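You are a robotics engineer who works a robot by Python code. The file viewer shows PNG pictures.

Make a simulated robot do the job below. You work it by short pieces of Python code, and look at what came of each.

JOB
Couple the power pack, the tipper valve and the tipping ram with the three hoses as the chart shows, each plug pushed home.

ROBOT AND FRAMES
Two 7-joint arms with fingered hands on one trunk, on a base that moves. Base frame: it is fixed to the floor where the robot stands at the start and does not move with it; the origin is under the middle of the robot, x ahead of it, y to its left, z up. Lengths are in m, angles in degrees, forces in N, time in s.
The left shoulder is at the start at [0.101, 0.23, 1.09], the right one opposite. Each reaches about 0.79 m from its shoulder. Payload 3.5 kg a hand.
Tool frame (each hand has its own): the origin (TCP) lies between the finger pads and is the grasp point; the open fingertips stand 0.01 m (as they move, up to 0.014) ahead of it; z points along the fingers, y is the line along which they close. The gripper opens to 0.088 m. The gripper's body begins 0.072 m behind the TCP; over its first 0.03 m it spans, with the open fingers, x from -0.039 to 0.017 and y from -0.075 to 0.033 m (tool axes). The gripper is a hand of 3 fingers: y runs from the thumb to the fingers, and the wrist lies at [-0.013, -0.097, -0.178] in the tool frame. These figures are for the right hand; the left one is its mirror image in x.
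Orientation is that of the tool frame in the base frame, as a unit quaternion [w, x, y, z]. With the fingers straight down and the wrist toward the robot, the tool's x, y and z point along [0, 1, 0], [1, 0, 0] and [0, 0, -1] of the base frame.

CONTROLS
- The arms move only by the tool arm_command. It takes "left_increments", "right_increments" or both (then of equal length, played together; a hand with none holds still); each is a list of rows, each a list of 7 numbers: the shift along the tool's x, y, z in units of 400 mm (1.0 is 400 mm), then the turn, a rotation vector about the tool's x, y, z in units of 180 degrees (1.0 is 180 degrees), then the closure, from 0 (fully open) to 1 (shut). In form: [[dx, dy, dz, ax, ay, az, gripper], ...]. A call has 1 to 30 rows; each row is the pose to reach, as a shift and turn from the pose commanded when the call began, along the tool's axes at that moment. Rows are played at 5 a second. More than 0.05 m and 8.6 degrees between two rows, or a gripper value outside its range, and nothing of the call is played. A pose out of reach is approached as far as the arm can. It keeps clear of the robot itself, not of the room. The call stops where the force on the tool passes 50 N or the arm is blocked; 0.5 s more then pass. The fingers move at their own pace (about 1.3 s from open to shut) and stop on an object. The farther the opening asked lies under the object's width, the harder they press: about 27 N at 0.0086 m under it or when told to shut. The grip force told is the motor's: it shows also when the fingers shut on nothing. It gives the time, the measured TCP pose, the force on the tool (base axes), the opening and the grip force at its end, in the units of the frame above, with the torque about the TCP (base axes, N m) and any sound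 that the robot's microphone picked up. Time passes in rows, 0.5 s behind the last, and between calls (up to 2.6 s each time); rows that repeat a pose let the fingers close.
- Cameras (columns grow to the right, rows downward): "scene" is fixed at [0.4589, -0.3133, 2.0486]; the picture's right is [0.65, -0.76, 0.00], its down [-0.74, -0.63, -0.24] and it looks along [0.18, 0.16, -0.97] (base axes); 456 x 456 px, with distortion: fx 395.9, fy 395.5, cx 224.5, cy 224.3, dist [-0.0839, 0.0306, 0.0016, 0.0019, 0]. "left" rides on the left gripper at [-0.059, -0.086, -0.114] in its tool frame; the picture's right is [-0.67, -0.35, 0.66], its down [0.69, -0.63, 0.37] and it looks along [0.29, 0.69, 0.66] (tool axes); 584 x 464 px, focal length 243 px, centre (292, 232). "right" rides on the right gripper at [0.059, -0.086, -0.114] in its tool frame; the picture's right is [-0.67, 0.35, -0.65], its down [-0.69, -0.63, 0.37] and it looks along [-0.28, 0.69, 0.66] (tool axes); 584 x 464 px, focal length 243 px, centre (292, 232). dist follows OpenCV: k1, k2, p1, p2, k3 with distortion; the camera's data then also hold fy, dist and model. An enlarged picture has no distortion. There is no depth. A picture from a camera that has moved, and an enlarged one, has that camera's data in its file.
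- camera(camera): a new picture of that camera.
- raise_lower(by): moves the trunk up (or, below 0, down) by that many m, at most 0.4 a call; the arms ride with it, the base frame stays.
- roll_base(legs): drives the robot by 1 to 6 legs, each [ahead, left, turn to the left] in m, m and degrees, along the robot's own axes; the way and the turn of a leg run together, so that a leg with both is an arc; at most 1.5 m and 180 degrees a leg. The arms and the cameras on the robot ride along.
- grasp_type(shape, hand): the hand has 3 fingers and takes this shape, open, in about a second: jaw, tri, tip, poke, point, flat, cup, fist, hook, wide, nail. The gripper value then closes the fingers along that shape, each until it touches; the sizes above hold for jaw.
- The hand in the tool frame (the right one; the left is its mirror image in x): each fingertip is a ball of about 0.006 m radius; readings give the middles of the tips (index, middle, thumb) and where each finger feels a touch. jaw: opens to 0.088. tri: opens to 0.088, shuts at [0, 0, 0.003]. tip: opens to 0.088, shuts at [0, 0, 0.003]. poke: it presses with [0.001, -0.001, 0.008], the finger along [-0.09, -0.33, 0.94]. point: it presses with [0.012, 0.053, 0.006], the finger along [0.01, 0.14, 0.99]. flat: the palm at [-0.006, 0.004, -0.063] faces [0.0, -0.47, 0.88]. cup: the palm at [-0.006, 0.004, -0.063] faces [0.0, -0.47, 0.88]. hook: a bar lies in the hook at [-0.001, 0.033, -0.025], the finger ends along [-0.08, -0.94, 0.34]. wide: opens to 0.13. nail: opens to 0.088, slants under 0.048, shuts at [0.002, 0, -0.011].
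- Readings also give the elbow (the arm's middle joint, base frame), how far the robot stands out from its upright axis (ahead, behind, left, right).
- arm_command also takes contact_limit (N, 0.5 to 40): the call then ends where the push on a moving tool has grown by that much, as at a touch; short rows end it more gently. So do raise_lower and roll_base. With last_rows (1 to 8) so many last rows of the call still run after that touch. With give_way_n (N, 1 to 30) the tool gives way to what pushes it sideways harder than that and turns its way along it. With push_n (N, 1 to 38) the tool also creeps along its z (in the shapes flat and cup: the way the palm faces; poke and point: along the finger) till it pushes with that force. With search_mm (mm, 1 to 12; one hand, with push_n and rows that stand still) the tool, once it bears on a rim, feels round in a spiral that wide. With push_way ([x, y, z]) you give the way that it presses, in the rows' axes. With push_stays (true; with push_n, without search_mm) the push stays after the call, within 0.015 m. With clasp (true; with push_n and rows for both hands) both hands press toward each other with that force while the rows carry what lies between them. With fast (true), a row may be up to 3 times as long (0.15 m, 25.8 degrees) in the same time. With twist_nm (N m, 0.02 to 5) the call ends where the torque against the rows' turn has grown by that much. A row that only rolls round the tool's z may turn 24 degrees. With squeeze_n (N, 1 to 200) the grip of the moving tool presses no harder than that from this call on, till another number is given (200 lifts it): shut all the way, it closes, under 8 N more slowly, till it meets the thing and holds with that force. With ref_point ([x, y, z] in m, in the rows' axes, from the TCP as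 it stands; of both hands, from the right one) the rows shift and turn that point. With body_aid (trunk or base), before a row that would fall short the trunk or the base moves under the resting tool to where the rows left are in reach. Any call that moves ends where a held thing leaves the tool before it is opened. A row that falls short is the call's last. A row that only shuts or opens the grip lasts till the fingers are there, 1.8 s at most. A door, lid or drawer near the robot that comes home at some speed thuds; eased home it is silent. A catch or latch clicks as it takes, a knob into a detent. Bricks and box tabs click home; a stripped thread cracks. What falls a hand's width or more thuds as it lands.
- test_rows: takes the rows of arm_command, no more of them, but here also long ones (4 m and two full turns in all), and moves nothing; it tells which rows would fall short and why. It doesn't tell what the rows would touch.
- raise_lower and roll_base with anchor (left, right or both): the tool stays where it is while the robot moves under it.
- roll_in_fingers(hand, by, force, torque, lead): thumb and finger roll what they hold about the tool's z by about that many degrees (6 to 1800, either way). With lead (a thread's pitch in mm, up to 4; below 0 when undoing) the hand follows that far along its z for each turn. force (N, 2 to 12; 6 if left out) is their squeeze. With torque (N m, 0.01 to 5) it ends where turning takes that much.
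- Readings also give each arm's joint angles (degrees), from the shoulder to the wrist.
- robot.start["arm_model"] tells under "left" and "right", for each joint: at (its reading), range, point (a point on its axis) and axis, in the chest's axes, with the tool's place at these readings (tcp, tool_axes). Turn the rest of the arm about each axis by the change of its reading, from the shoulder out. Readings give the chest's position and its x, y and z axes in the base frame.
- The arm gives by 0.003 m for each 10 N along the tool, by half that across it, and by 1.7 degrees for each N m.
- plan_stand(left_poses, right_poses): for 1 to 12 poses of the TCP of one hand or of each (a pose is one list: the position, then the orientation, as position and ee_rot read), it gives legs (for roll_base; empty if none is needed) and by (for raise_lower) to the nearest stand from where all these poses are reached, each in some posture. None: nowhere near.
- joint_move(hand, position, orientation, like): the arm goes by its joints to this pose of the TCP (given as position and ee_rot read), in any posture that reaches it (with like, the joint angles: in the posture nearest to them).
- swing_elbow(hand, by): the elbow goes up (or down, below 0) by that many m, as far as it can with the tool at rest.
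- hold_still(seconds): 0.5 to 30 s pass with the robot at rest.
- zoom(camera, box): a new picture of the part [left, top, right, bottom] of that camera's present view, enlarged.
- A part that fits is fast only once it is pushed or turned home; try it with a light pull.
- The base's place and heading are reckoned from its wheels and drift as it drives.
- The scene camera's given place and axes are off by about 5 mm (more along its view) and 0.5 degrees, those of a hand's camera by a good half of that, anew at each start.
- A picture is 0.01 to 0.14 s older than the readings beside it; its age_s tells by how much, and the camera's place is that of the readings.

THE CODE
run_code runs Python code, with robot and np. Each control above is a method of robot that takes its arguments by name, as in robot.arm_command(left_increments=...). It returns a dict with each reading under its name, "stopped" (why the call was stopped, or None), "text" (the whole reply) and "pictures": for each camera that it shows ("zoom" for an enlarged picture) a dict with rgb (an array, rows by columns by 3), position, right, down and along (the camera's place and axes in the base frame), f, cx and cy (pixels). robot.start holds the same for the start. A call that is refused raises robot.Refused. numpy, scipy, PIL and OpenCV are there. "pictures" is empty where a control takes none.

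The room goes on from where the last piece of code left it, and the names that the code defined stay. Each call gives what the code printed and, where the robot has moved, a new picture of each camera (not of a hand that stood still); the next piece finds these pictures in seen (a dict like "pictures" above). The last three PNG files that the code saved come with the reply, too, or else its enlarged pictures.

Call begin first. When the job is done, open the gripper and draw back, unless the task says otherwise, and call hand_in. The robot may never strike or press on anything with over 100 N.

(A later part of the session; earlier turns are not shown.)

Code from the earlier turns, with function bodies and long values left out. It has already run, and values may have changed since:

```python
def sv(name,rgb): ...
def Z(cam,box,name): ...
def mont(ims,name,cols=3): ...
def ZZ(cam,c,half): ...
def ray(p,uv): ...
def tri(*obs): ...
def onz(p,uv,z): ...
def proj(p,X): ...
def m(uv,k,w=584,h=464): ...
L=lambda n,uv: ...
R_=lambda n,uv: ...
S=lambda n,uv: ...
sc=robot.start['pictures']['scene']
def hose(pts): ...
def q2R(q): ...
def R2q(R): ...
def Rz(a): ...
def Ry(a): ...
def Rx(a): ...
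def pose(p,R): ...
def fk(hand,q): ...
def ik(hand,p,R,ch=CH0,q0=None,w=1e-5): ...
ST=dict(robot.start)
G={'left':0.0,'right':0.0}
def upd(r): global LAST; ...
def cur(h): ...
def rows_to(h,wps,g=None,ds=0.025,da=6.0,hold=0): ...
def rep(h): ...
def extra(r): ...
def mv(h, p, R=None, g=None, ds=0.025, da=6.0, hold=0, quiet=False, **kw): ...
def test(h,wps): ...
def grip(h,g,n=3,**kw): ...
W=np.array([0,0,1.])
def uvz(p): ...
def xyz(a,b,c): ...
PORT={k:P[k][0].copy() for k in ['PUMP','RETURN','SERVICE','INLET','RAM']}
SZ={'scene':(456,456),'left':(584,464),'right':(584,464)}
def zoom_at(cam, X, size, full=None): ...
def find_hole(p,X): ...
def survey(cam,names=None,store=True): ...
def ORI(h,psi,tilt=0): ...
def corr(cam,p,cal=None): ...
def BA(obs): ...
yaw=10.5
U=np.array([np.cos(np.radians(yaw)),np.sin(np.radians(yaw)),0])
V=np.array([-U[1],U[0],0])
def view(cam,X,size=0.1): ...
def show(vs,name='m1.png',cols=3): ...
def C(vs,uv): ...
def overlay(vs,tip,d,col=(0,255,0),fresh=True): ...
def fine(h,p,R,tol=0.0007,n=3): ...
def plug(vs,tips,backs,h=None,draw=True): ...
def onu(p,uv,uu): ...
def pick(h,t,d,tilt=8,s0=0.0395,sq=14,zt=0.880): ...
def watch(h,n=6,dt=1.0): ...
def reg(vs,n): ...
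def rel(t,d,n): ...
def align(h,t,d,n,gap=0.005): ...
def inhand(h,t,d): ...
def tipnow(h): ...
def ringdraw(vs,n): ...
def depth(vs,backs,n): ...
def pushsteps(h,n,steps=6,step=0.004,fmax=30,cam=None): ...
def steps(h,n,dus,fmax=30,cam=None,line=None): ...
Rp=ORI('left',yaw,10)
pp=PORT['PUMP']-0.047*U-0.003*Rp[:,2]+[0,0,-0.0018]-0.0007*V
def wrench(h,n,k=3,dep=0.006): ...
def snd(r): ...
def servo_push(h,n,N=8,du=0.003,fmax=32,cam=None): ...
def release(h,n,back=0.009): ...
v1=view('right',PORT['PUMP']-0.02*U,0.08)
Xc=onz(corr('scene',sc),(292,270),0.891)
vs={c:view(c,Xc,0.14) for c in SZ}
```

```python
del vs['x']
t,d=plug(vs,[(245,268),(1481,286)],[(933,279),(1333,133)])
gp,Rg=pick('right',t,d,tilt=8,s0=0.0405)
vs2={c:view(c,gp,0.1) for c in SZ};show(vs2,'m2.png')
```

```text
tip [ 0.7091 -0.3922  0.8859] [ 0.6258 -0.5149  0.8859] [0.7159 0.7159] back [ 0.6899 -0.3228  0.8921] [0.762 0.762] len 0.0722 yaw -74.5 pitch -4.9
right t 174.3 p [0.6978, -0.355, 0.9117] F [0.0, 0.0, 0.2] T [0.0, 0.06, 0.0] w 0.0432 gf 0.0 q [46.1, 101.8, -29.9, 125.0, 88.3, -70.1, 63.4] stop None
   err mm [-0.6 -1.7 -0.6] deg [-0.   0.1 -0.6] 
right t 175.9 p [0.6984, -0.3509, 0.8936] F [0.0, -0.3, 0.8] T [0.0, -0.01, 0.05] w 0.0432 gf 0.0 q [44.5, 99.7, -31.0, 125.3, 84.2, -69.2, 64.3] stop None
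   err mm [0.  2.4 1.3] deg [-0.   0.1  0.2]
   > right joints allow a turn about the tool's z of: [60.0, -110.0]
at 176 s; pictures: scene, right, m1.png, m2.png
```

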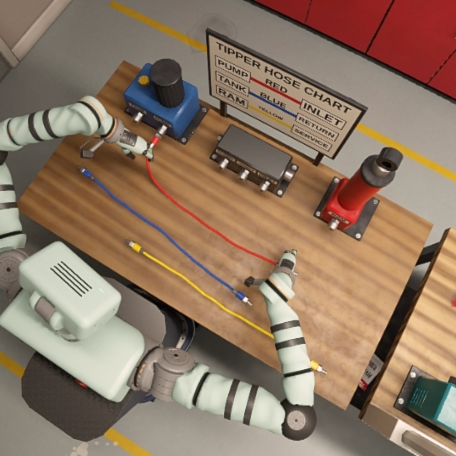

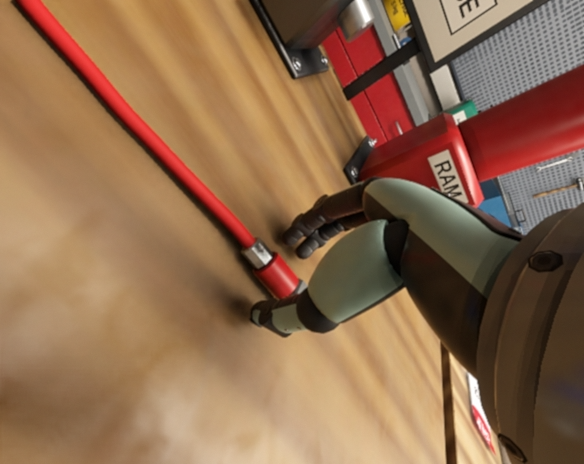

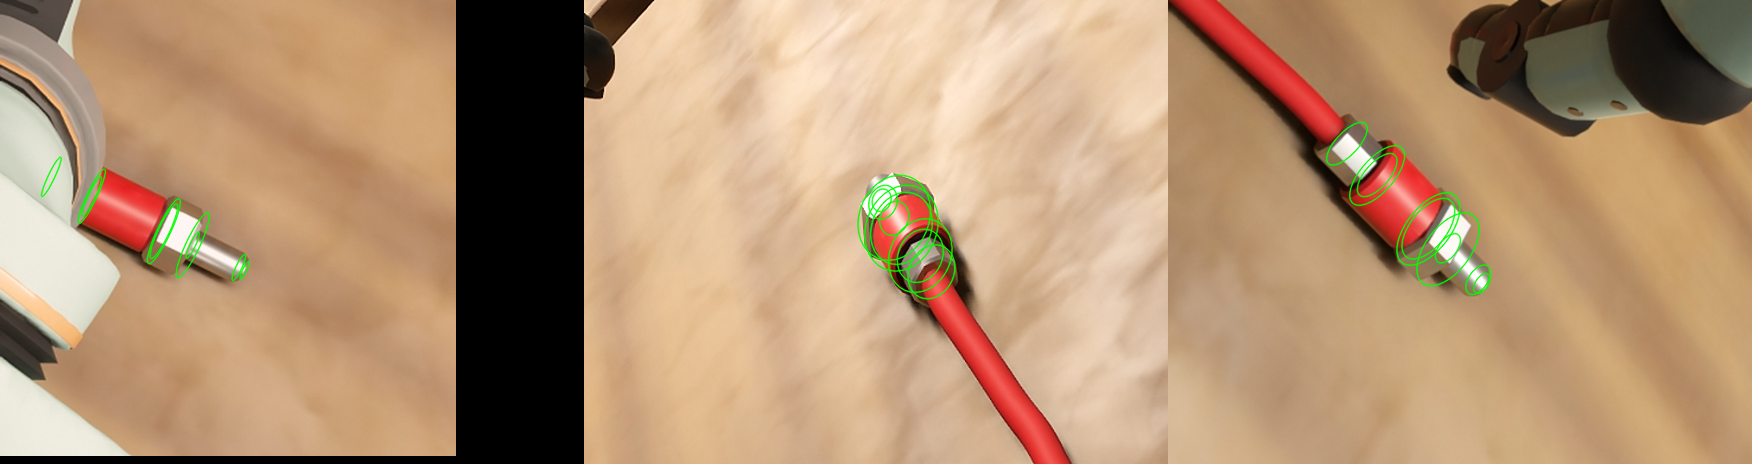

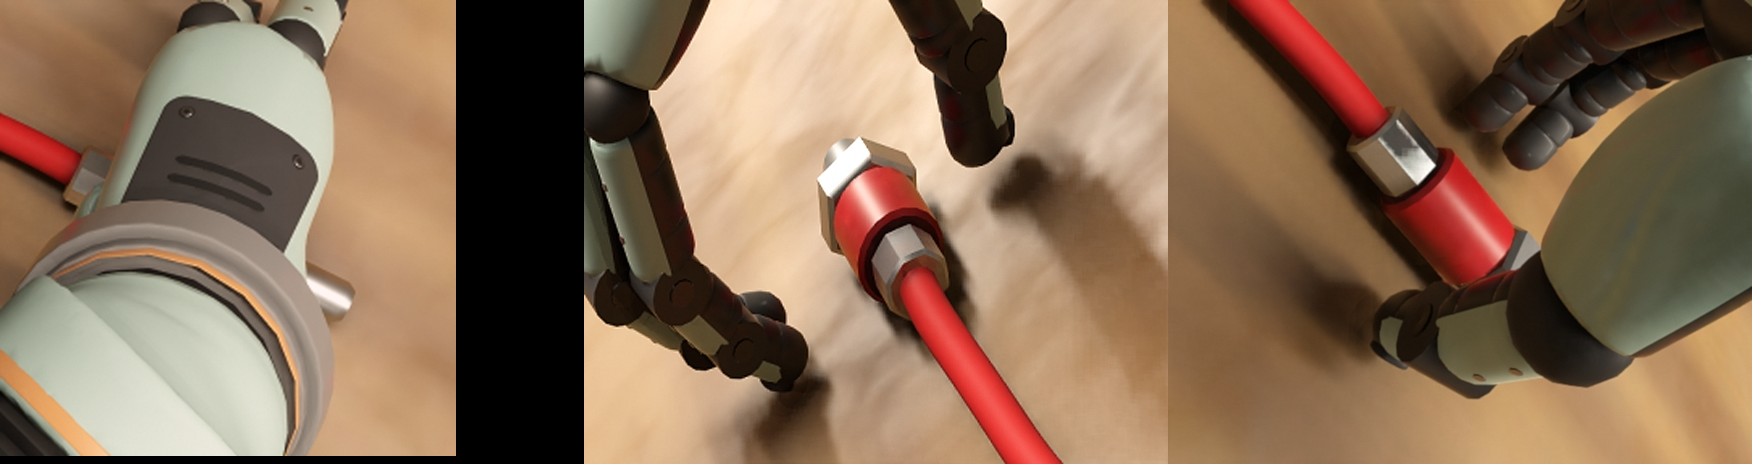

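```python
b,e=tri(C(vs2,(76,170)),C(vs2,(918,278)),C(vs2,(1372,124)));print(b,e)
t=onz(vs2['scene'],(350,305),b[2]);d=(t-b)/np.linalg.norm(t-b);print(t,np.linalg.norm(t-b),np.degrees(np.arctan2(d[1],d[0])))
gp=b+0.0275*d;gp[2]=0.8918;print(gp,cur('right')[0])
fine('right',gp,ORI('right',np.degrees(np.arctan2(d[1],d[0])),8),n=2,tol=0.001)
grip('right',0.7,2,squeeze_n=14)
grip('right',1.0,4,squeeze_n=14)
p,R=cur('right')
mv('right',p+[0,0,0.012],R,ds=0.004,hold=1)
watch('right',3)
```

```text
[ 0.6908 -0.3247  0.8913] [1.0235 0.5973 1.0751]
[ 0.7083 -0.3917  0.8913] 0.06926628893200512 -75.4127778827196
[ 0.6977 -0.3513  0.8918] [ 0.6984 -0.3509  0.8936]
right t 177.8 p [0.6961, -0.3505, 0.8919] F [-0.3, 0.3, -0.9] T [0.0, -0.02, 0.0] w 0.0432 gf 0.0 q [44.3, 100.1, -31.1, 126.3, 83.3, -70.0, 66.5] stop None
   err mm [-1.6  0.8  0.1] deg [-0.4 -0.1 -0. ] 
right t 179.2 p [0.6961, -0.3505, 0.8919] F [-0.4, -0.3, 0.2] T [-0.02, 0.01, -0.02] w 0.0268 gf 0.0 q [44.3, 100.1, -31.1, 126.3, 83.3, -70.0, 66.5] stop None
   tips [[0.0072, 0.0189, 0.0029], [-0.0068, 0.0185, 0.0033], [0.0002, -0.0186, 0.0023]]
   > left_mean force: [-0.14, -0.03, -0.06]
   > right_mean force: [0.13, 0.09, -0.27]
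   > right joints allow a turn about the tool's z of: [60.0, -110.0]
right t 180.6 p [0.6961, -0.3504, 0.8918] F [0.0, -0.1, -0.4] T [-0.01, -0.03, 0.02] w 0.0148 gf 13.6 q [44.3, 100.1, -31.1, 126.3, 83.3, -70.0, 66.5] stop None
   tips [[0.0063, 0.0132, 0.0031], [-0.0087, 0.0116, 0.0035], [0.0002, -0.0139, 0.0024]]
   > left_mean force: [0.02, -0.1, 0.04]
   > right_mean force: [0.02, 0.06, 0.05]
   > right_touch: [[0.0073, 0.0097, 0.0027], [-0.0067, 0.0081, 0.0036], [0.0001, -0.0097, 0.0017]]
   > right joints allow a turn about the tool's z of: [60.0, -110.0]
right t 181.8 p [0.6959, -0.3513, 0.9048] F [-0.8, 0.6, -0.6] T [0.01, 0.03, 0.02] w 0.0146 gf 13.5 q [45.6, 100.9, -30.5, 126.2, 85.9, -71.0, 65.9] stop None
   err mm [-0.2 -0.9  1. ] deg [0. 0. 0.]
   > right_touch: [[0.008, 0.0106, 0.0025], [-0.0065, 0.0084, 0.0044], [-0.0001, -0.0102, 0.0018]]
   > right joints allow a turn about the tool's z of: [60.0, -110.0]
[[0.0063, 0.0132, 0.0031], [-0.0072, 0.0118, 0.0035], [0.0002, -0.0139, 0.0024]] [[0.0079, 0.0106, 0.0032], [-0.007, 0.0087, 0.004], [-0.0006, -0.01, 0.0026]] 0.0146 14.7
[[0.0063, 0.0132, 0.0031], [-0.0072, 0.0118, 0.0035], [0.0002, -0.0139, 0.0024]] [[0.0074, 0.0102, 0.0033], [-0.0071, 0.0092, 0.0044], [0.0, -0.0093, 0.0022]] 0.0146 13.8
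[[0.0084, 0.0125, 0.0027], [-0.0056, 0.0129, 0.0035], [0.0002, -0.0139, 0.0024]] [[0.0078, 0.0087, 0.0028], [-0.0062, 0.0087, 0.0036], [-0.0001, -0.0099, 0.0022]] 0.014 13.6
at 185 s; pictures: scene, right, m1.png
```

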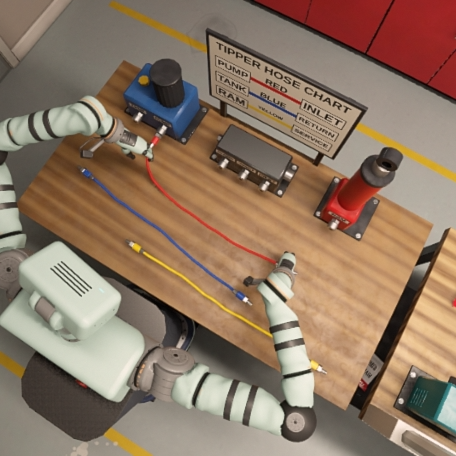

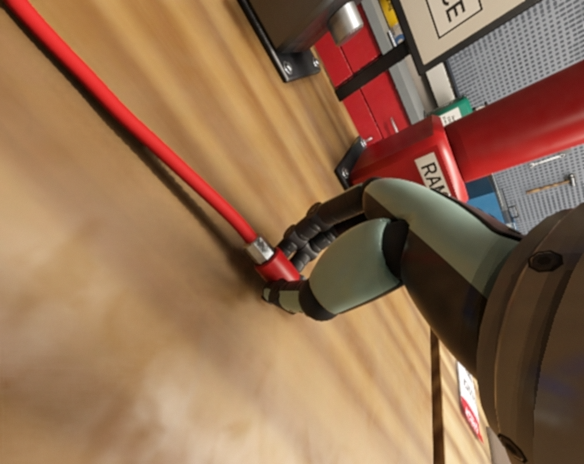

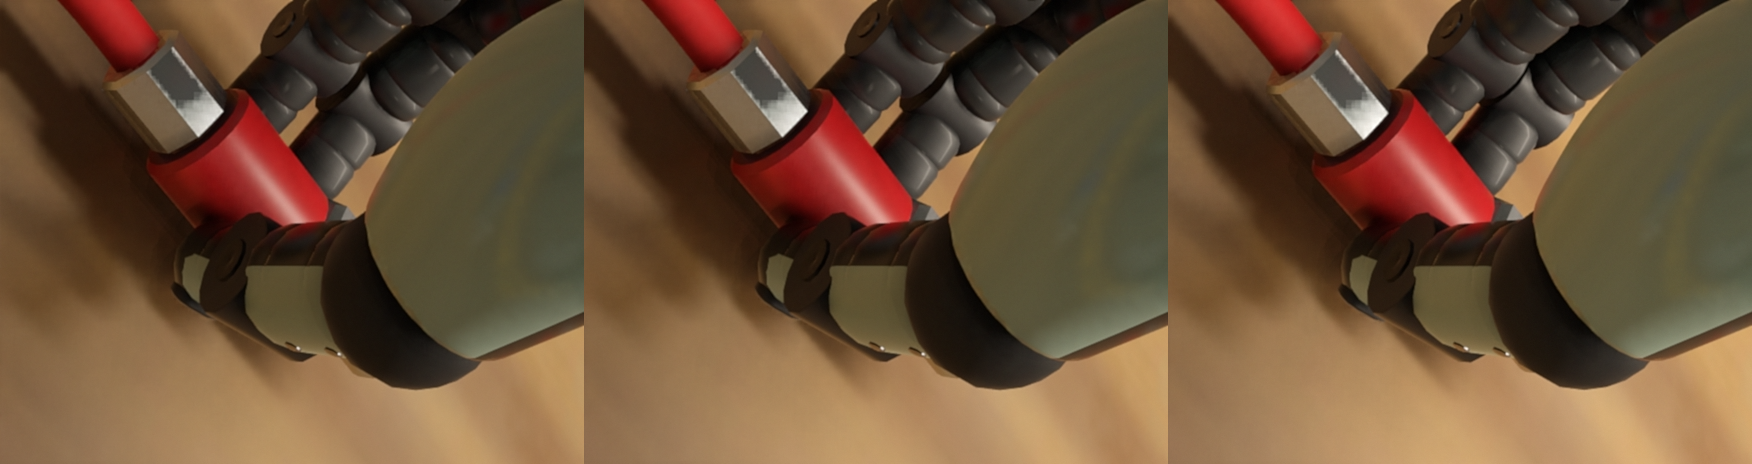

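```python
mv('left',xyz(0.73,-0.04,1.02),ORI('left',yaw+22,0),hold=1)
mv('right',xyz(0.64,-0.42,0.925),ORI('right',-45,8),ds=0.01,da=4)
mv('right',xyz(0.68,-0.33,0.942),ORI('right',0,8),ds=0.01,da=4)
tgt=PORT['INLET']-(0.02+0.041)*U+[0,0,0.001]
fine('right',tgt,ORI('right',yaw,8),n=2)
vs={c:view(c,PORT['INLET']-0.035*U,0.125) for c in SZ};show(vs);print(ST['right_fingertips'])
```

```text
left t 186.2 p [0.7241, 0.0943, 1.0224] F [0.4, 0.0, 0.3] T [-0.01, 0.0, -0.03] w 0.0354 gf 0.1 q [107.3, 56.2, -68.9, 81.9, 133.2, -76.6, 3.6] stop None
   err mm [-1.   0.6  2.4] deg [-0.2 -0.3 -0.1]
   > right_touch: [[0.0079, 0.0094, 0.0037], [-0.0058, 0.0085, 0.0039], [-0.0002, -0.0105, 0.0022]]
   > left joints allow a turn about the tool's z of: [50.0, -150.0]
right t 188.1 p [0.7075, -0.2953, 0.9233] F [1.1, -0.6, -0.6] T [-0.04, -0.01, 0.02] w 0.014 gf 13.7 q [50.8, 92.4, -28.2, 119.4, 102.2, -67.3, 26.8] stop None
   err mm [ 1.7  1.  -1.7] deg [ 0.1  0.1 -0.2]
   > right_touch: [[0.0081, 0.0092, 0.003], [-0.0065, 0.0087, 0.0035], [0.0013, -0.0105, 0.0028]]
   > right joints allow a turn about the tool's z of: [90.0, -90.0]
right t 190.9 p [0.728, -0.1993, 0.944] F [-1.1, -0.4, -0.2] T [0.01, -0.04, 0.03] w 0.0134 gf 14.2 q [68.6, 69.0, -32.2, 99.6, 129.2, -90.3, -13.4] stop None
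   err mm [-0.8  1.3  2. ] deg [-0.   0.2  0.1]
   > right_touch: [[0.0081, 0.009, 0.0027], [-0.0082, 0.0079, 0.0026], [0.0, -0.0096, 0.0031]]
   > right joints allow a turn about the tool's z of: [130.0, -50.0]
right t 193.1 p [0.7641, -0.164, 0.9409] F [0.2, 0.1, -0.9] T [-0.03, -0.03, 0.0] w 0.0134 gf 14.4 q [76.6, 58.1, -36.0, 84.0, 133.0, -98.9, -23.6] stop None
   err mm [ 0.7  1.7 -0.9] deg [ 0.  -0.4 -0.1] [[0.0079, 0.0093, 0.0033], [-0.0083, 0.0087, 0.0023], [-0.0007, -0.0108, 0.0021]]
[[0.0084, 0.0125, 0.0027], [-0.0077, 0.0118, 0.0031], [-0.001, -0.0137, 0.0019]]
at 193 s; pictures: scene, right, left, m1.png
```

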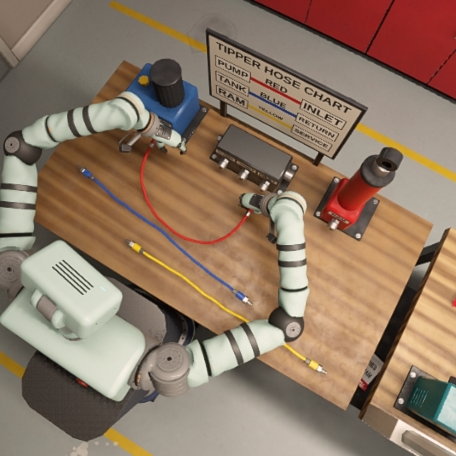

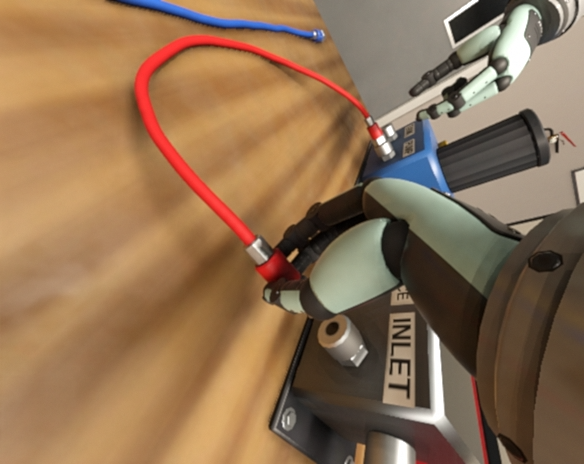

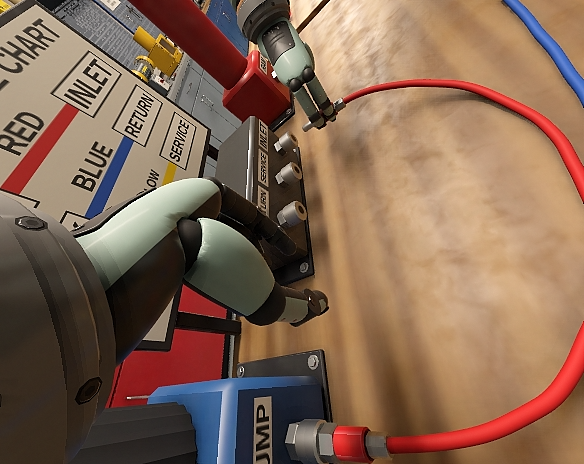

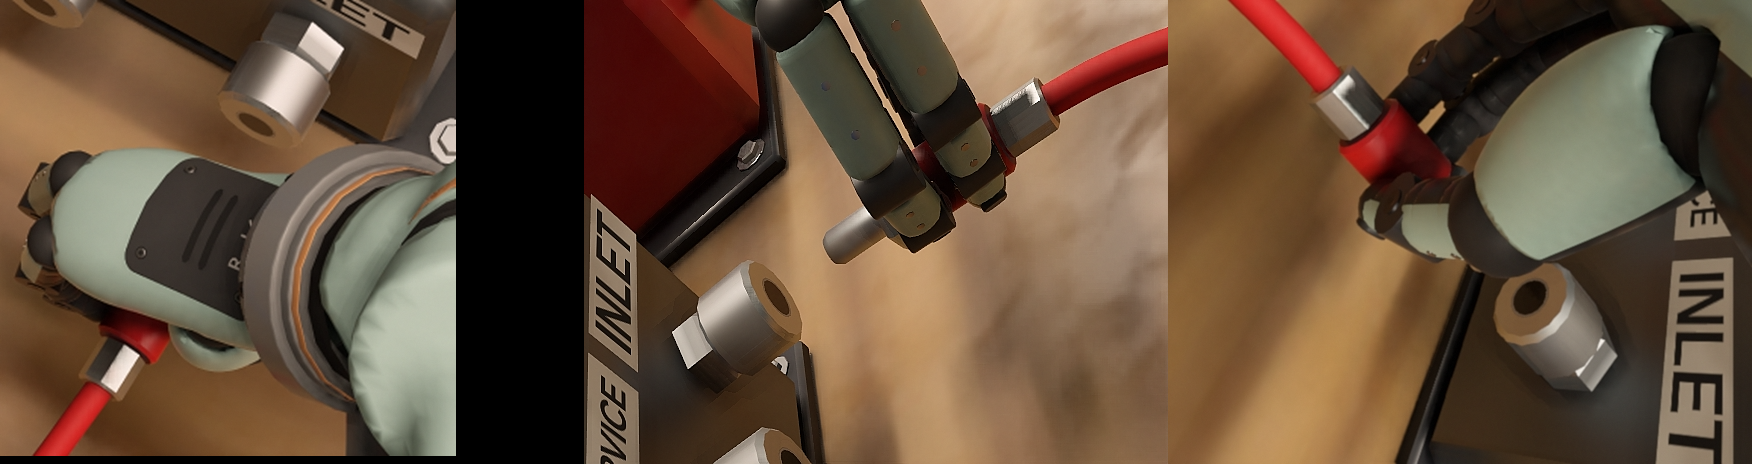

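```python
reg(vs,'INLET')
CAMT={'left':np.array([-0.059,-0.086,-0.114]),'right':np.array([0.059,-0.086,-0.114])}
Rl=ORI('left',yaw+35,10); pl=xyz(0.69,-0.11,1.24)-Rl@CAMT['left'];print(uvz(pl))
test('left',[(pl,Rl)])
mv('left',pl,Rl,hold=2)
v2={'left':view('left',PORT['INLET']-0.035*U,0.125)};reg(v2,'INLET');vs['left2']=v2['left'];show(vs)
```

```text
scene shift mm [-0.1 -0. ]
left shift mm [ 0.2 -1.4]
right shift mm [-0.1 -1.3]
[ 0.8031 -0.1358  1.138 ]
every row is in reach
left fingertips at the last pose, as now bent (base frame): [[0.832, -0.002, 1.133], [0.812, 0.017, 1.177], [0.798, 0.031, 1.134]]
left t 195.8 p [0.8143, 0.0138, 1.1355] F [0.6, 0.5, 0.1] T [0.0, -0.02, -0.03] w 0.0354 gf 0.1 q [127.9, 28.8, -73.7, 39.6, 128.7, -86.2, 9.6] stop None
   err mm [-0.1  0.9 -2.5] deg [-0.1  0.   0.1]
   > left_mean force: [0.02, -0.32, 0.18]
   > right_mean force: [-0.04, 0.09, -0.71]
   > right_touch: [[0.0068, 0.0092, 0.0027], [-0.0075, 0.0087, 0.0035], [-0.0007, -0.0104, 0.0021]]
   > left joints allow a turn about the tool's z of: [10.0, -80.0]
left shift mm [-1.  -1.5]
at 196 s; pictures: scene, left, m1.png
```

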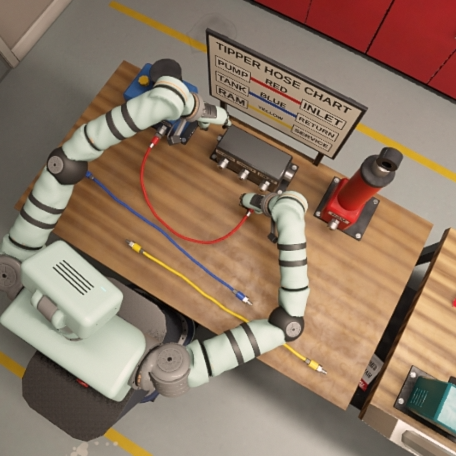

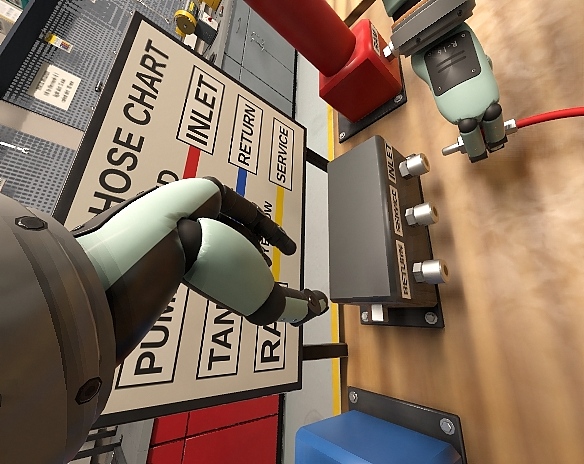

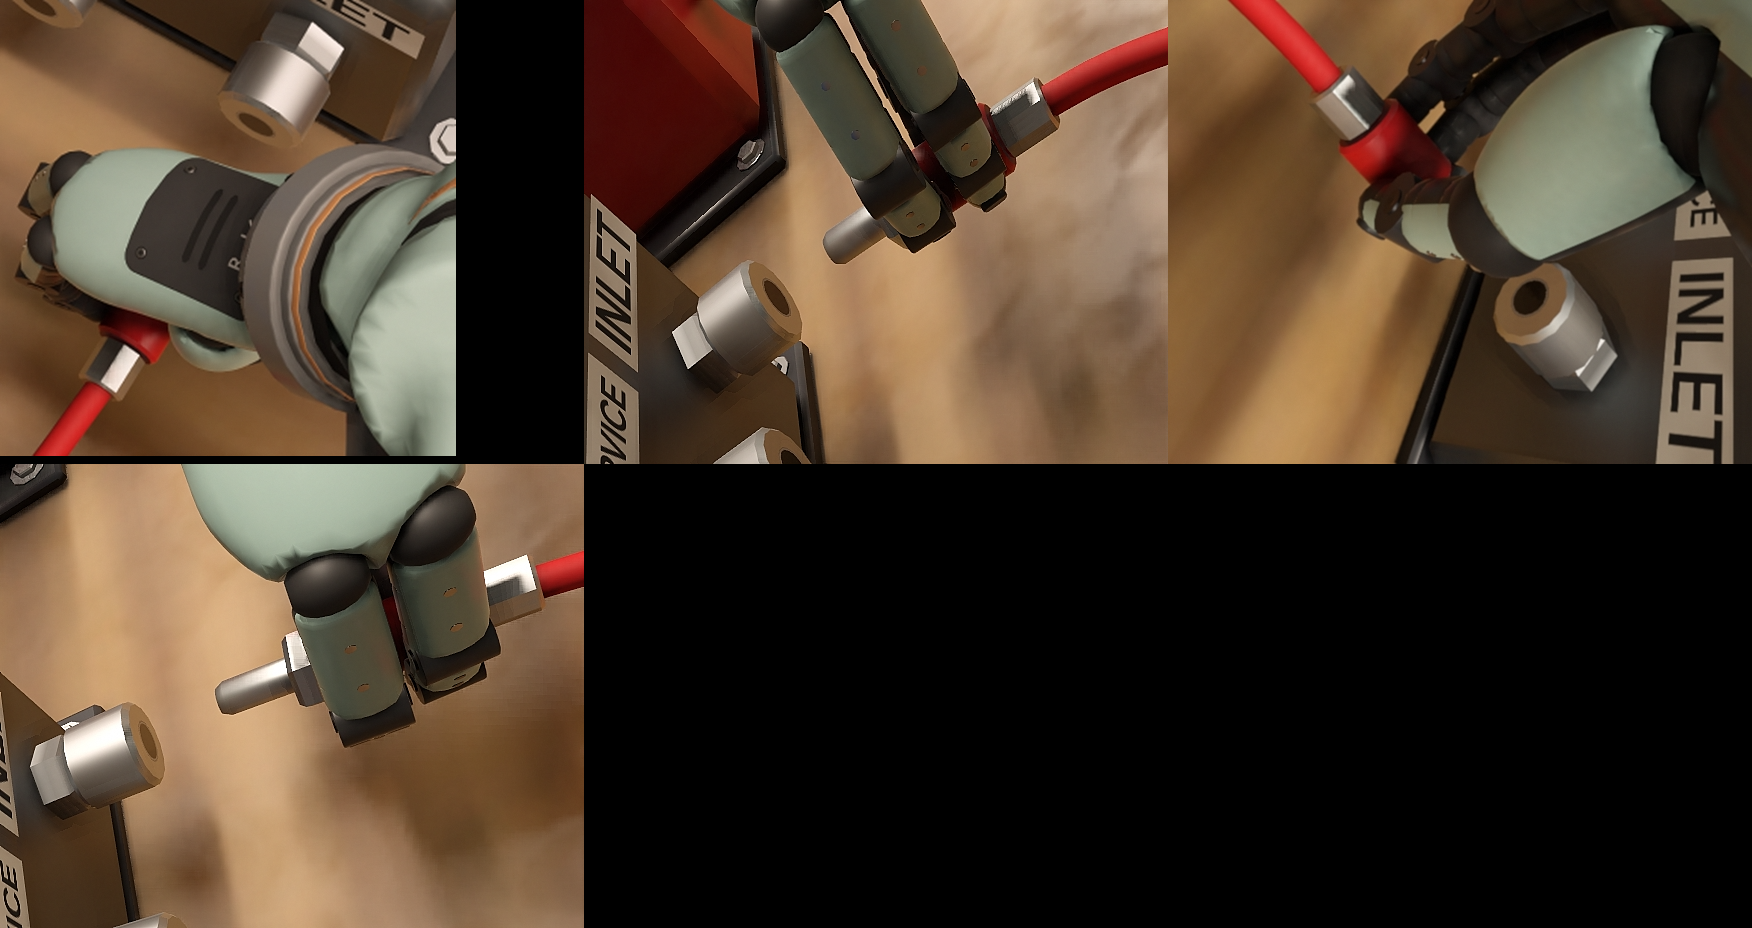

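```python
t,d=plug(vs,[(830,252),(219,700)],[(97,387),(1048,101),(1327,83),(540,581)],'right',draw=False);rel(t,d,'INLET')
t,d=align('right',t,d,'INLET');inhand('right',t,d)
vs={c:view(c,PORT['INLET']-0.025*U,0.11) for c in SZ};reg(vs,'INLET');overlay(vs,t,d);show(vs);rel(t,d,'INLET')
```

```text
tip [ 0.8058 -0.163   0.9386] [ 0.7626 -0.3071  0.9386] [0.3479 0.3479] back [ 0.7368 -0.1704  0.9372] [1.0407 0.6577 1.1593 1.2575] len 0.0694 yaw 6.1 pitch 1.2
 in hand: tip [-0.0406 -0.0045  0.0077] dir [-0.9906 -0.0797  0.1112]
tip rel. to INLET mm (u,v,z) [-18.8  -5.1  -2.2] yaw err -4.4 pitch 1.2
right t 198.0 p [0.7777, -0.1604, 0.9454] F [-0.4, -1.6, -0.9] T [0.02, -0.04, -0.01] w 0.0147 gf 14.2 q [80.8, 54.2, -37.7, 74.5, 138.4, -105.6, -28.0] stop None
   err mm [0.2 1.5 1.4] deg [ 0.4 -0.   0.3] [[0.0068, 0.0088, 0.0031], [-0.0065, 0.0083, 0.0028], [-0.0009, -0.0097, 0.002]]
scene no hole
left shift mm [-1.  -2.1]
right no hole
tip rel. to INLET mm (u,v,z) [-4.5  1.7  1.5] yaw err 0.3 pitch 0.1
at 198 s; pictures: scene, right, m1.png
```

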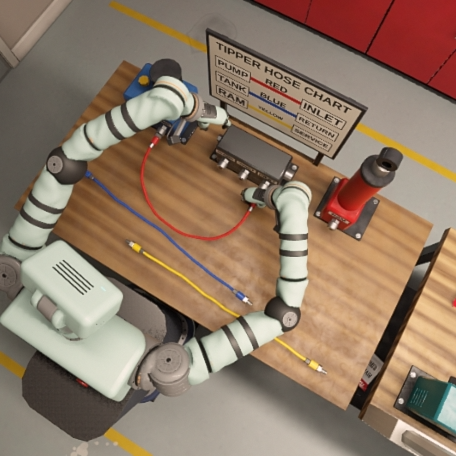

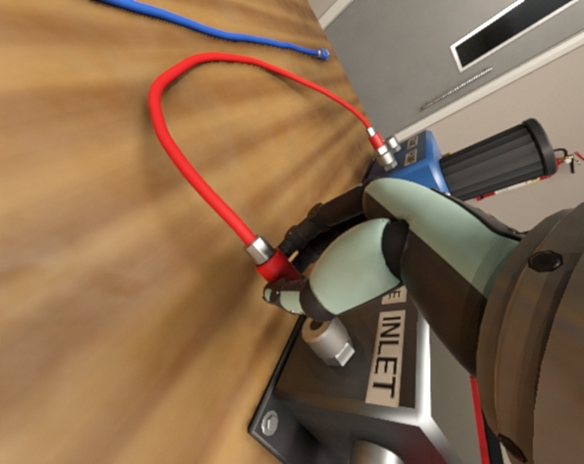

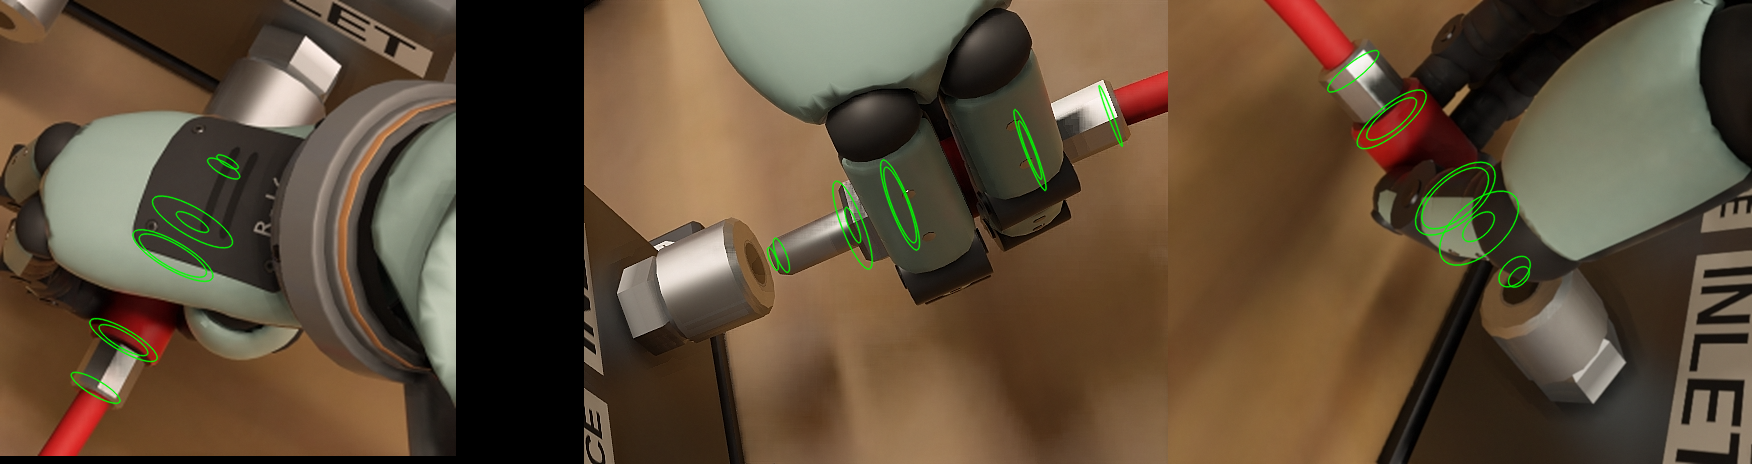

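```python
def nudge(h,n,u,n_it=4,tol=0.0006):
    for i in range(n_it):
        t,d=tipnow(h); e=uvz(PORT[n]+u*U-t)
        if np.linalg.norm(e[1:])<tol and abs(e[0])<0.0015: break
        p,R=cur(h); mv(h,p+xyz(*(e*0.55)),R,ds=0.003,hold=2,quiet=True,contact_limit=6)
    rel(*tipnow(h),n)
nudge('right','INLET',-0.004)
va=view('left',PORT['INLET']-0.015*U,0.07)
mv('left',xyz(0.73,-0.06,1.10),ORI('left',yaw+28,0),quiet=True)
mv('left',xyz(0.73,-0.06,1.02),ORI('left',yaw+22,0),hold=2)
vs={'left':view('left',PORT['INLET']-0.015*U,0.07),'left2':va};reg(vs,'INLET');overlay(vs,*tipnow('right'));show(vs)
```

```text
tip rel. to INLET mm (u,v,z) [-4.4 -0.3  0.3] yaw err 0.3 pitch -0.0
left t 203.9 p [0.7278, 0.0731, 1.0198] F [0.0, -1.2, -0.6] T [-0.01, -0.03, -0.01] w 0.0354 gf 0.0 q [109.5, 53.7, -70.7, 81.2, 132.8, -75.7, 5.5] stop None
   err mm [-0.9 -0.9 -0.2] deg [ 0.   0.3 -0.1]
   > left_mean force: [0.13, -0.24, -0.17]
   > right_mean force: [-0.09, 0.1, -0.4]
   > right_touch: [[0.0069, 0.0089, 0.0029], [-0.0071, 0.0094, 0.0033], [-0.0012, -0.01, 0.0016]]
   > left joints allow a turn about the tool's z of: [50.0, -150.0]
left shift mm [ 0.4 -2.9]
left2 shift mm [-1.  -2.1]
at 204 s; pictures: scene, left, m1.png
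```

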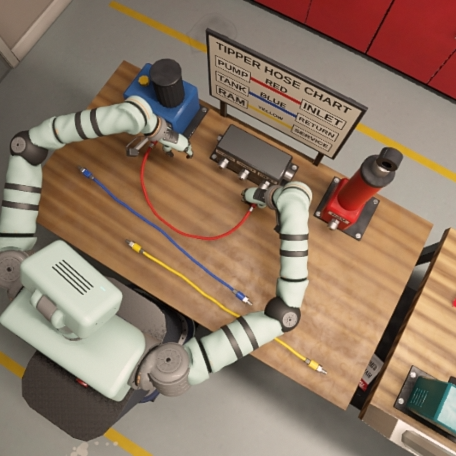

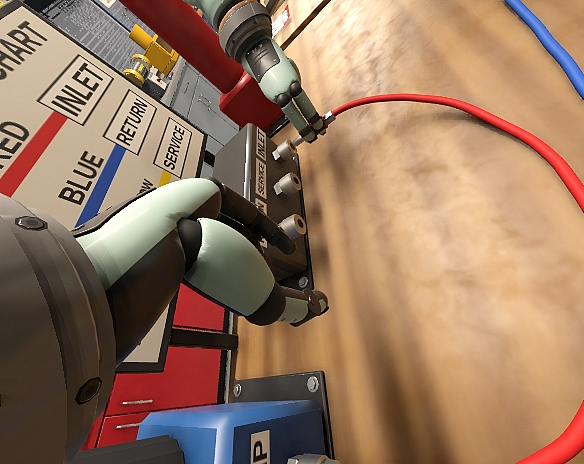

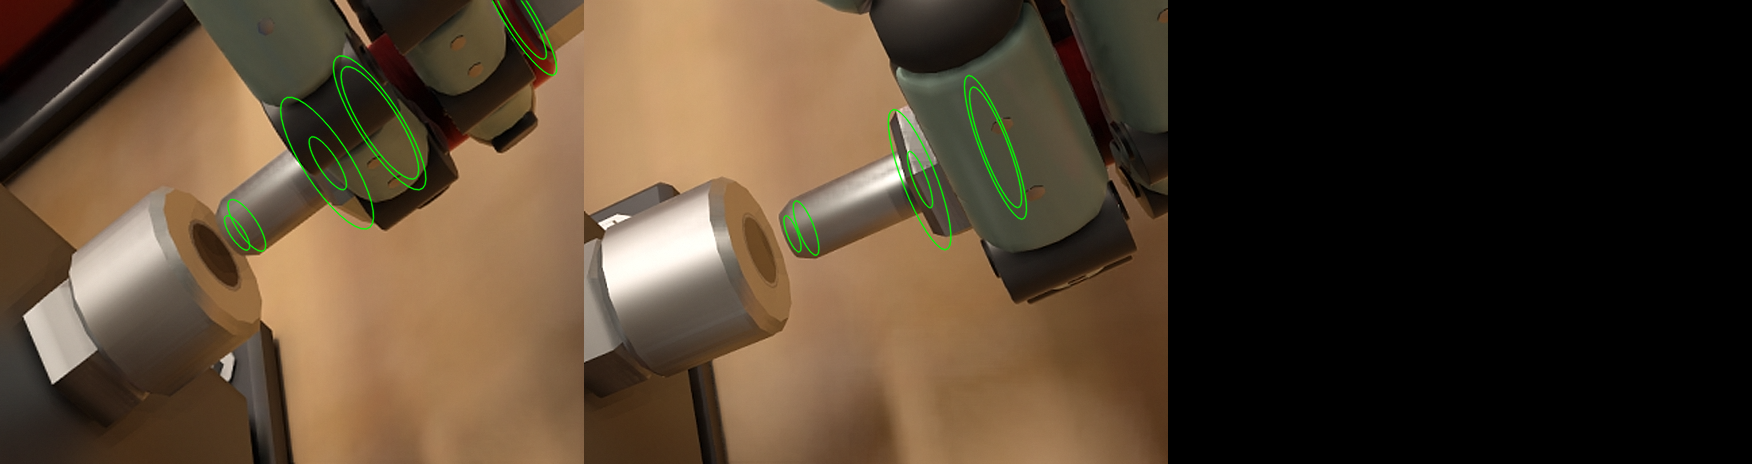

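```python
p,R=cur('right')
mv('right',p+0.010*U+[0,0,-0.0005],R,ds=0.0015,contact_limit=11,hold=2);rel(*tipnow('right'),'INLET')
a1=view('left',PORT['INLET']-0.015*U,0.07)['rgb']
F,M,rr=wrench('right','INLET',1);print(F,M)
if not ST['stopped'] and -F[0]<12:
    p,R=cur('right')
    mv('right',p+0.010*U,R,ds=0.002,contact_limit=12,hold=2,squeeze_n=18);rel(*tipnow('right'),'INLET')
a2=view('left',PORT['INLET']-0.015*U,0.07)['rgb'];mont([a1,a2],'m1.png',2)
```

```text
right t 205.9 p [0.7884, -0.1614, 0.9441] F [-1.2, -0.8, -1.5] T [0.04, 0.02, -0.03] w 0.0146 gf 14.2 q [81.9, 52.8, -38.0, 70.5, 138.5, -106.9, -29.7] stop None
   err mm [ 1.2 -1.1  0. ] deg [-0.  -0.   0.1]
   > left_mean force: [0.04, 0.03, -0.13]
   > right_mean force: [-0.46, 0.14, -1.26]
   > right_touch: [[0.0069, 0.0092, 0.0033], [-0.0073, 0.0093, 0.0033], [0.0, -0.0099, 0.0012]]
   > right joints allow a turn about the tool's z of: [160.0, -40.0]
tip rel. to INLET mm (u,v,z) [ 5.8 -1.2  0.2] yaw err 0.4 pitch 0.1
[-0.5565 -0.0392 -1.07  ] [-0.0039 -0.0151 -0.0385]
right t 208.2 p [0.7957, -0.1579, 0.9443] F [-7.5, 0.1, -0.9] T [0.0, 0.01, 0.04] w 0.0134 gf 18.6 q [83.4, 51.3, -38.5, 66.8, 138.1, -107.8, -30.6] stop None
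   err mm [-2.5  1.7  0.1] deg [-0.4 -0.1 -0.3]
   > left_mean force: [0.34, 0.11, 0.01]
   > right_mean force: [-6.78, -0.33, -1.08]
   > right_touch: [[0.008, 0.0097, 0.0034], [-0.0062, 0.0088, 0.0034], [0.0016, -0.0099, 0.0019]]
   > right joints allow a turn about the tool's z of: [160.0, -40.0]
tip rel. to INLET mm (u,v,z) [13.7  0.7  0.4] yaw err 0.1 pitch 0.1
at 208 s; pictures: scene, right, m1.png
```

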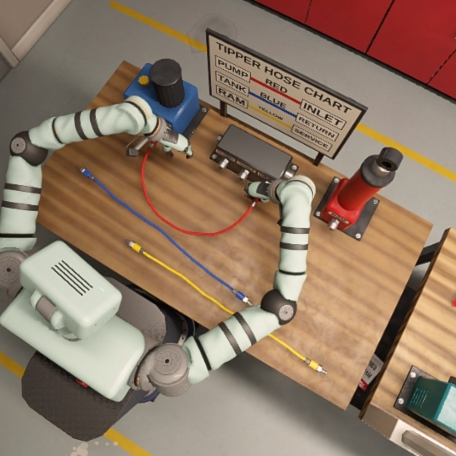

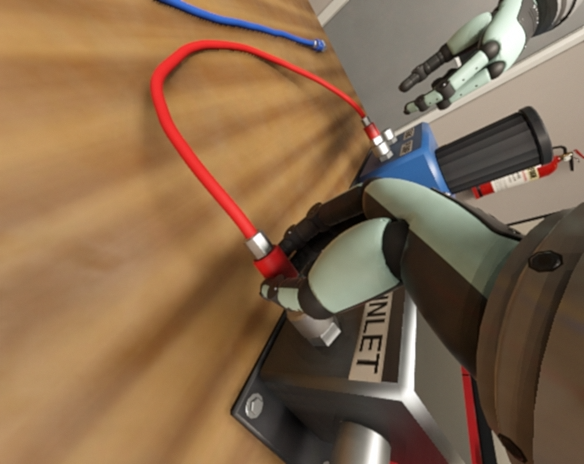

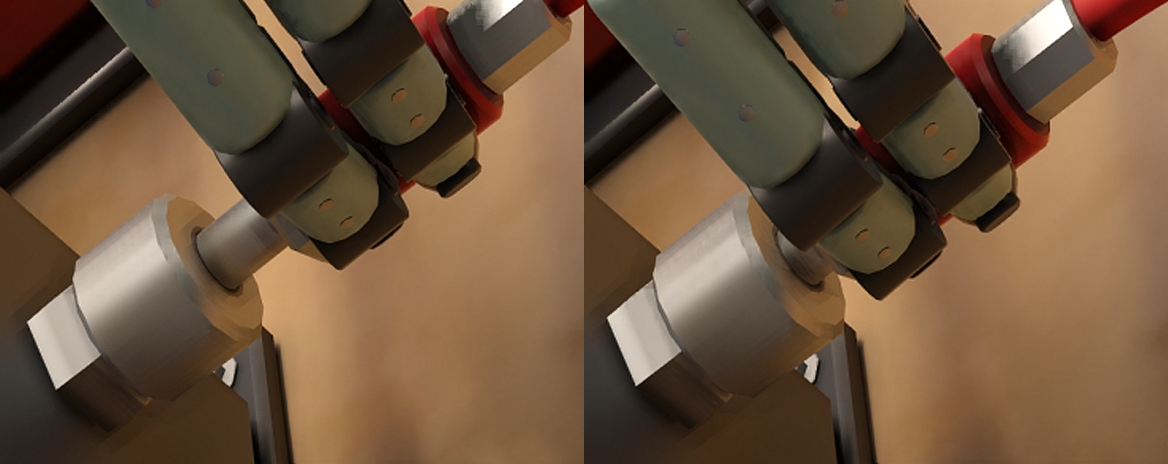

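```python
grip('right',1.0,2,squeeze_n=24)
servo_push('right','INLET',4,du=0.003,fmax=30)
```

```text
right t 208.7 p [0.796, -0.1582, 0.9442] F [-5.4, -1.4, -1.3] T [0.01, 0.06, -0.01] w 0.0128 gf 24.3 q [83.4, 51.3, -38.5, 66.8, 138.1, -107.7, -30.6] stop None
   tips [[0.0078, 0.0131, 0.0034], [-0.0054, 0.012, 0.004], [0.0017, -0.0131, 0.002]]
   > left_mean force: [-0.03, -0.23, -0.16]
   > right_mean force: [-6.71, -0.84, -1.47]
   > right_touch: [[0.0079, 0.0099, 0.0033], [-0.0047, 0.0092, 0.0029], [0.0013, -0.0103, 0.002]]
   > right joints allow a turn about the tool's z of: [160.0, -40.0]
0 tcp [-24.3   1.    2.7] F [-10.   -0.6  -0.9] M [-0.01 -0.01 -0.02] w 0.0117
1 tcp [-23.7   1.4   3.4] F [-13.9  -0.4   0.2] M [-0.01  0.    0.  ] w 0.0117
2 tcp [-21.1   1.4   4.1] F [-15.4  -0.   -0.5] M [ 0.03 -0.06  0.11] w 0.0125
3 tcp [-18.2   2.    5. ] F [-18.8   1.8  -0.2] M [-0.01 -0.06  0.15] w 0.0129
at 216 s; pictures: scene, right, m1.png
```

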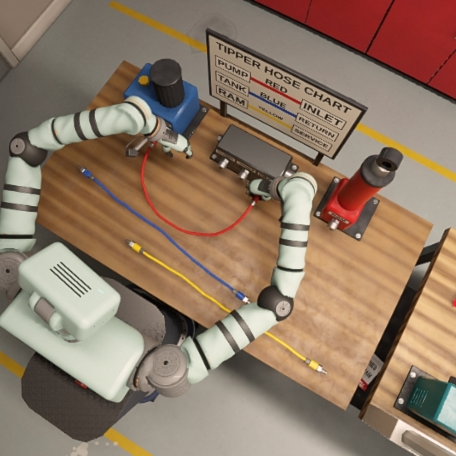

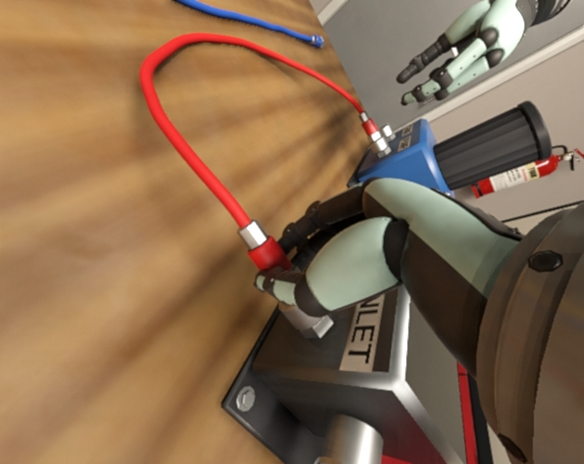

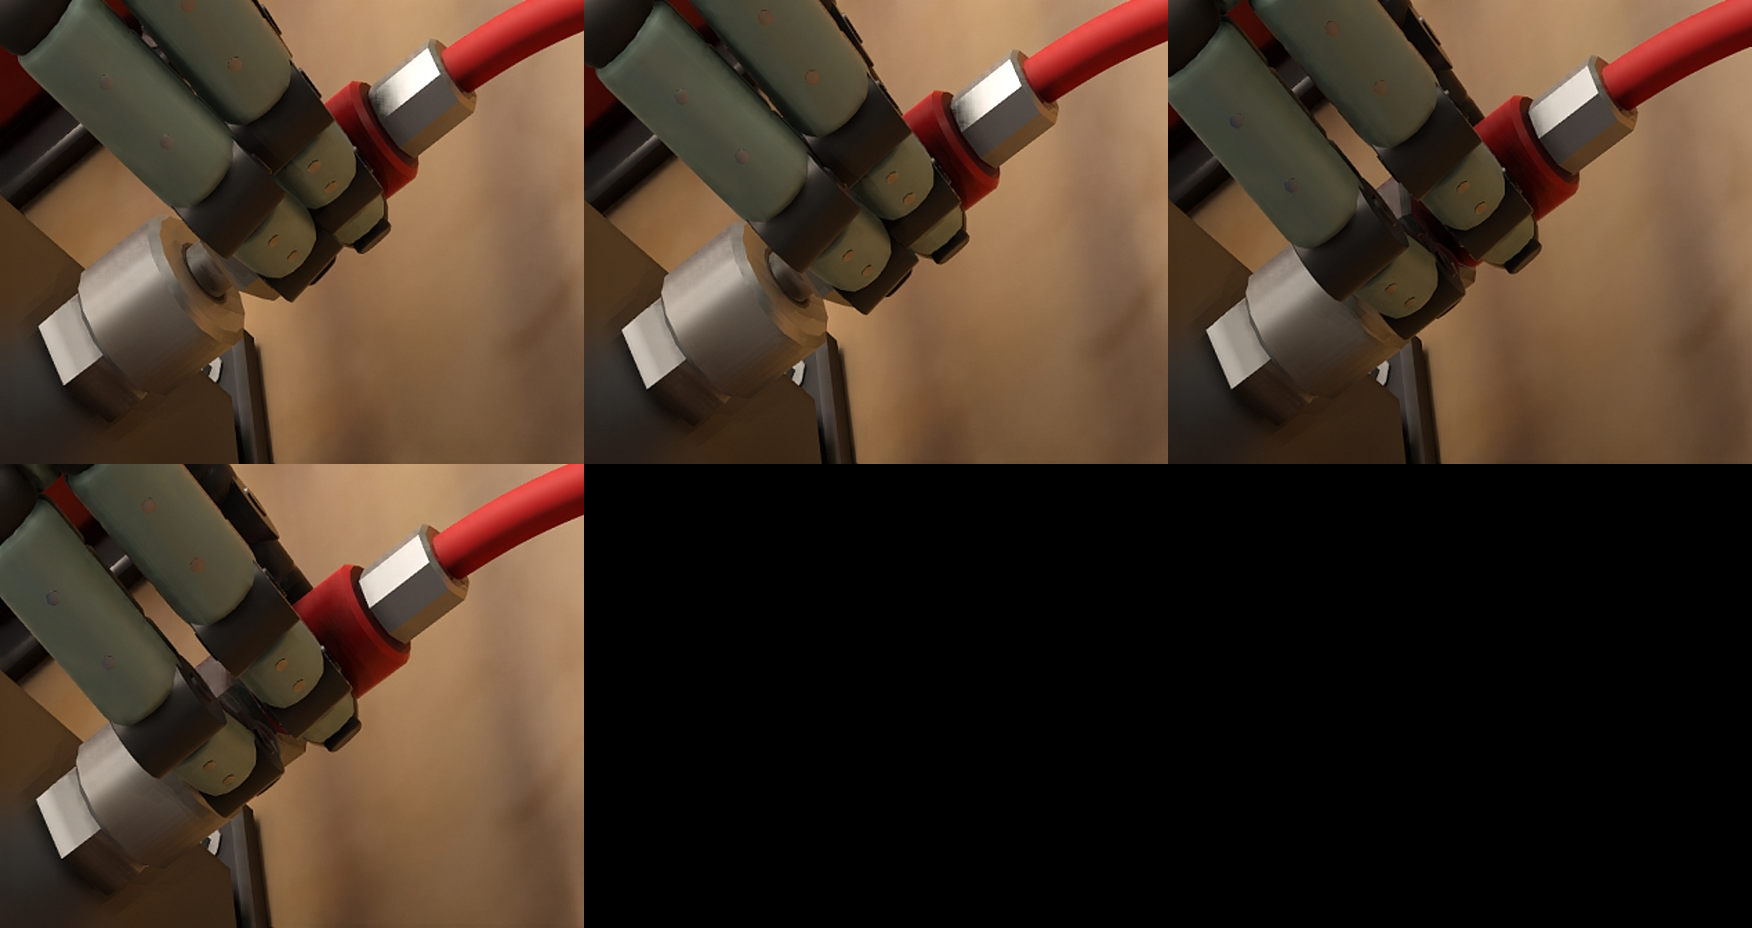

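```python
def to_pinch(h,n,dep=0.013,dv=0.0,dz=-0.0015,tilt=10,back=0.005):
    release(h,n,back=back)
    upd(robot.grasp_type(shape='tip',hand=h)); G[h]=0; grip(h,0.68,2)
    Rp=ORI(h,yaw,tilt)
    pp=PORT[n]+(dep-0.0605)*U-0.003*Rp[:,2]+dz*W+dv*V
    mv(h,pp+[0,0,0.025],Rp,ds=0.012,quiet=True,hold=1)
    mv(h,pp+[0,0,0.002],Rp,ds=0.008,quiet=True,hold=2,contact_limit=4)
    for i in range(3):
        p,R=cur(h); e=pp-p
        if np.linalg.norm(e)<0.0009: break
        mv(h,p+0.55*e,R,hold=2,quiet=True)
    print('pinch err',(uvz(cur(h)[0]-pp)*1000).round(1))
    grip(h,1.0,4,squeeze_n=18)
to_pinch('right','INLET',dv=0.0)
vs={c:view(c,PORT['INLET']-0.025*U,0.10) for c in SZ};show(vs)
```

```text
right t 217.3 p [0.8029, -0.1575, 0.9436] F [-6.0, 0.1, 0.5] T [0.02, 0.01, 0.03] w 0.0148 gf 8.5 q [84.3, 50.0, -38.6, 63.7, 138.0, -108.6, -32.0] stop None
right t 219.8 p [0.8027, -0.1569, 0.9452] F [0.2, -0.7, -0.9] T [0.0, -0.04, 0.03] w 0.0323 gf 0.0 q [84.2, 50.3, -38.6, 64.6, 137.9, -108.4, -31.5] stop None
   tips [[0.0071, 0.0231, 0.004], [-0.0077, 0.0234, 0.0046], [0.0004, -0.0244, 0.0034]]
   > left_mean force: [0.14, 0.08, -0.05]
   > right_mean force: [-0.31, -0.06, -0.13]
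   > right joints allow a turn about the tool's z of: [160.0, -40.0]
right t 221.4 p [0.791, -0.1609, 1.0036] F [-0.4, -0.6, 1.3] T [-0.03, 0.02, -0.02] w 0.0323 gf 0.1 q [89.9, 53.4, -39.3, 66.1, 144.3, -113.4, -24.7] stop None
right t 224.1 p [0.7913, -0.1608, 1.0036] F [0.7, -0.4, 0.5] T [0.01, 0.0, 0.03] w 0.0283 gf 0.1 q [89.9, 53.4, -39.3, 66.0, 144.4, -113.4, -24.7] stop None
   tips [[-0.0008, 0.0193, 0.0032], [-0.0076, -0.0047, -0.0404], [0.0002, -0.0217, 0.0026]]
   > left_mean force: [-0.03, -0.18, 0.1]
   > right_mean force: [-0.16, -0.06, 0.07]
   > right joints allow a turn about the tool's z of: [190.0, -30.0]
pinch err [ 0.2 -0.2 -0.7]
right t 230.6 p [0.7762, -0.1632, 0.9414] F [-1.9, 0.9, 0.1] T [0.0, 0.01, -0.01] w 0.0098 gf 8.1 q [77.0, 56.8, -35.3, 81.7, 131.0, -98.5, -25.5] stop None
   tips [[-0.0001, 0.0107, 0.0037], [-0.0075, -0.0034, -0.0453], [-0.0002, -0.0099, 0.0018]]
   > left_mean force: [0.02, 0.1, -0.12]
   > right_mean force: [-0.37, 0.49, -0.01]
   > right_touch: [[-0.0001, 0.0081, 0.0032], -, [0.0, -0.0068, 0.0031]]
   > right joints allow a turn about the tool's z of: [140.0, -50.0]
at 231 s; pictures: scene, right, m1.png
```

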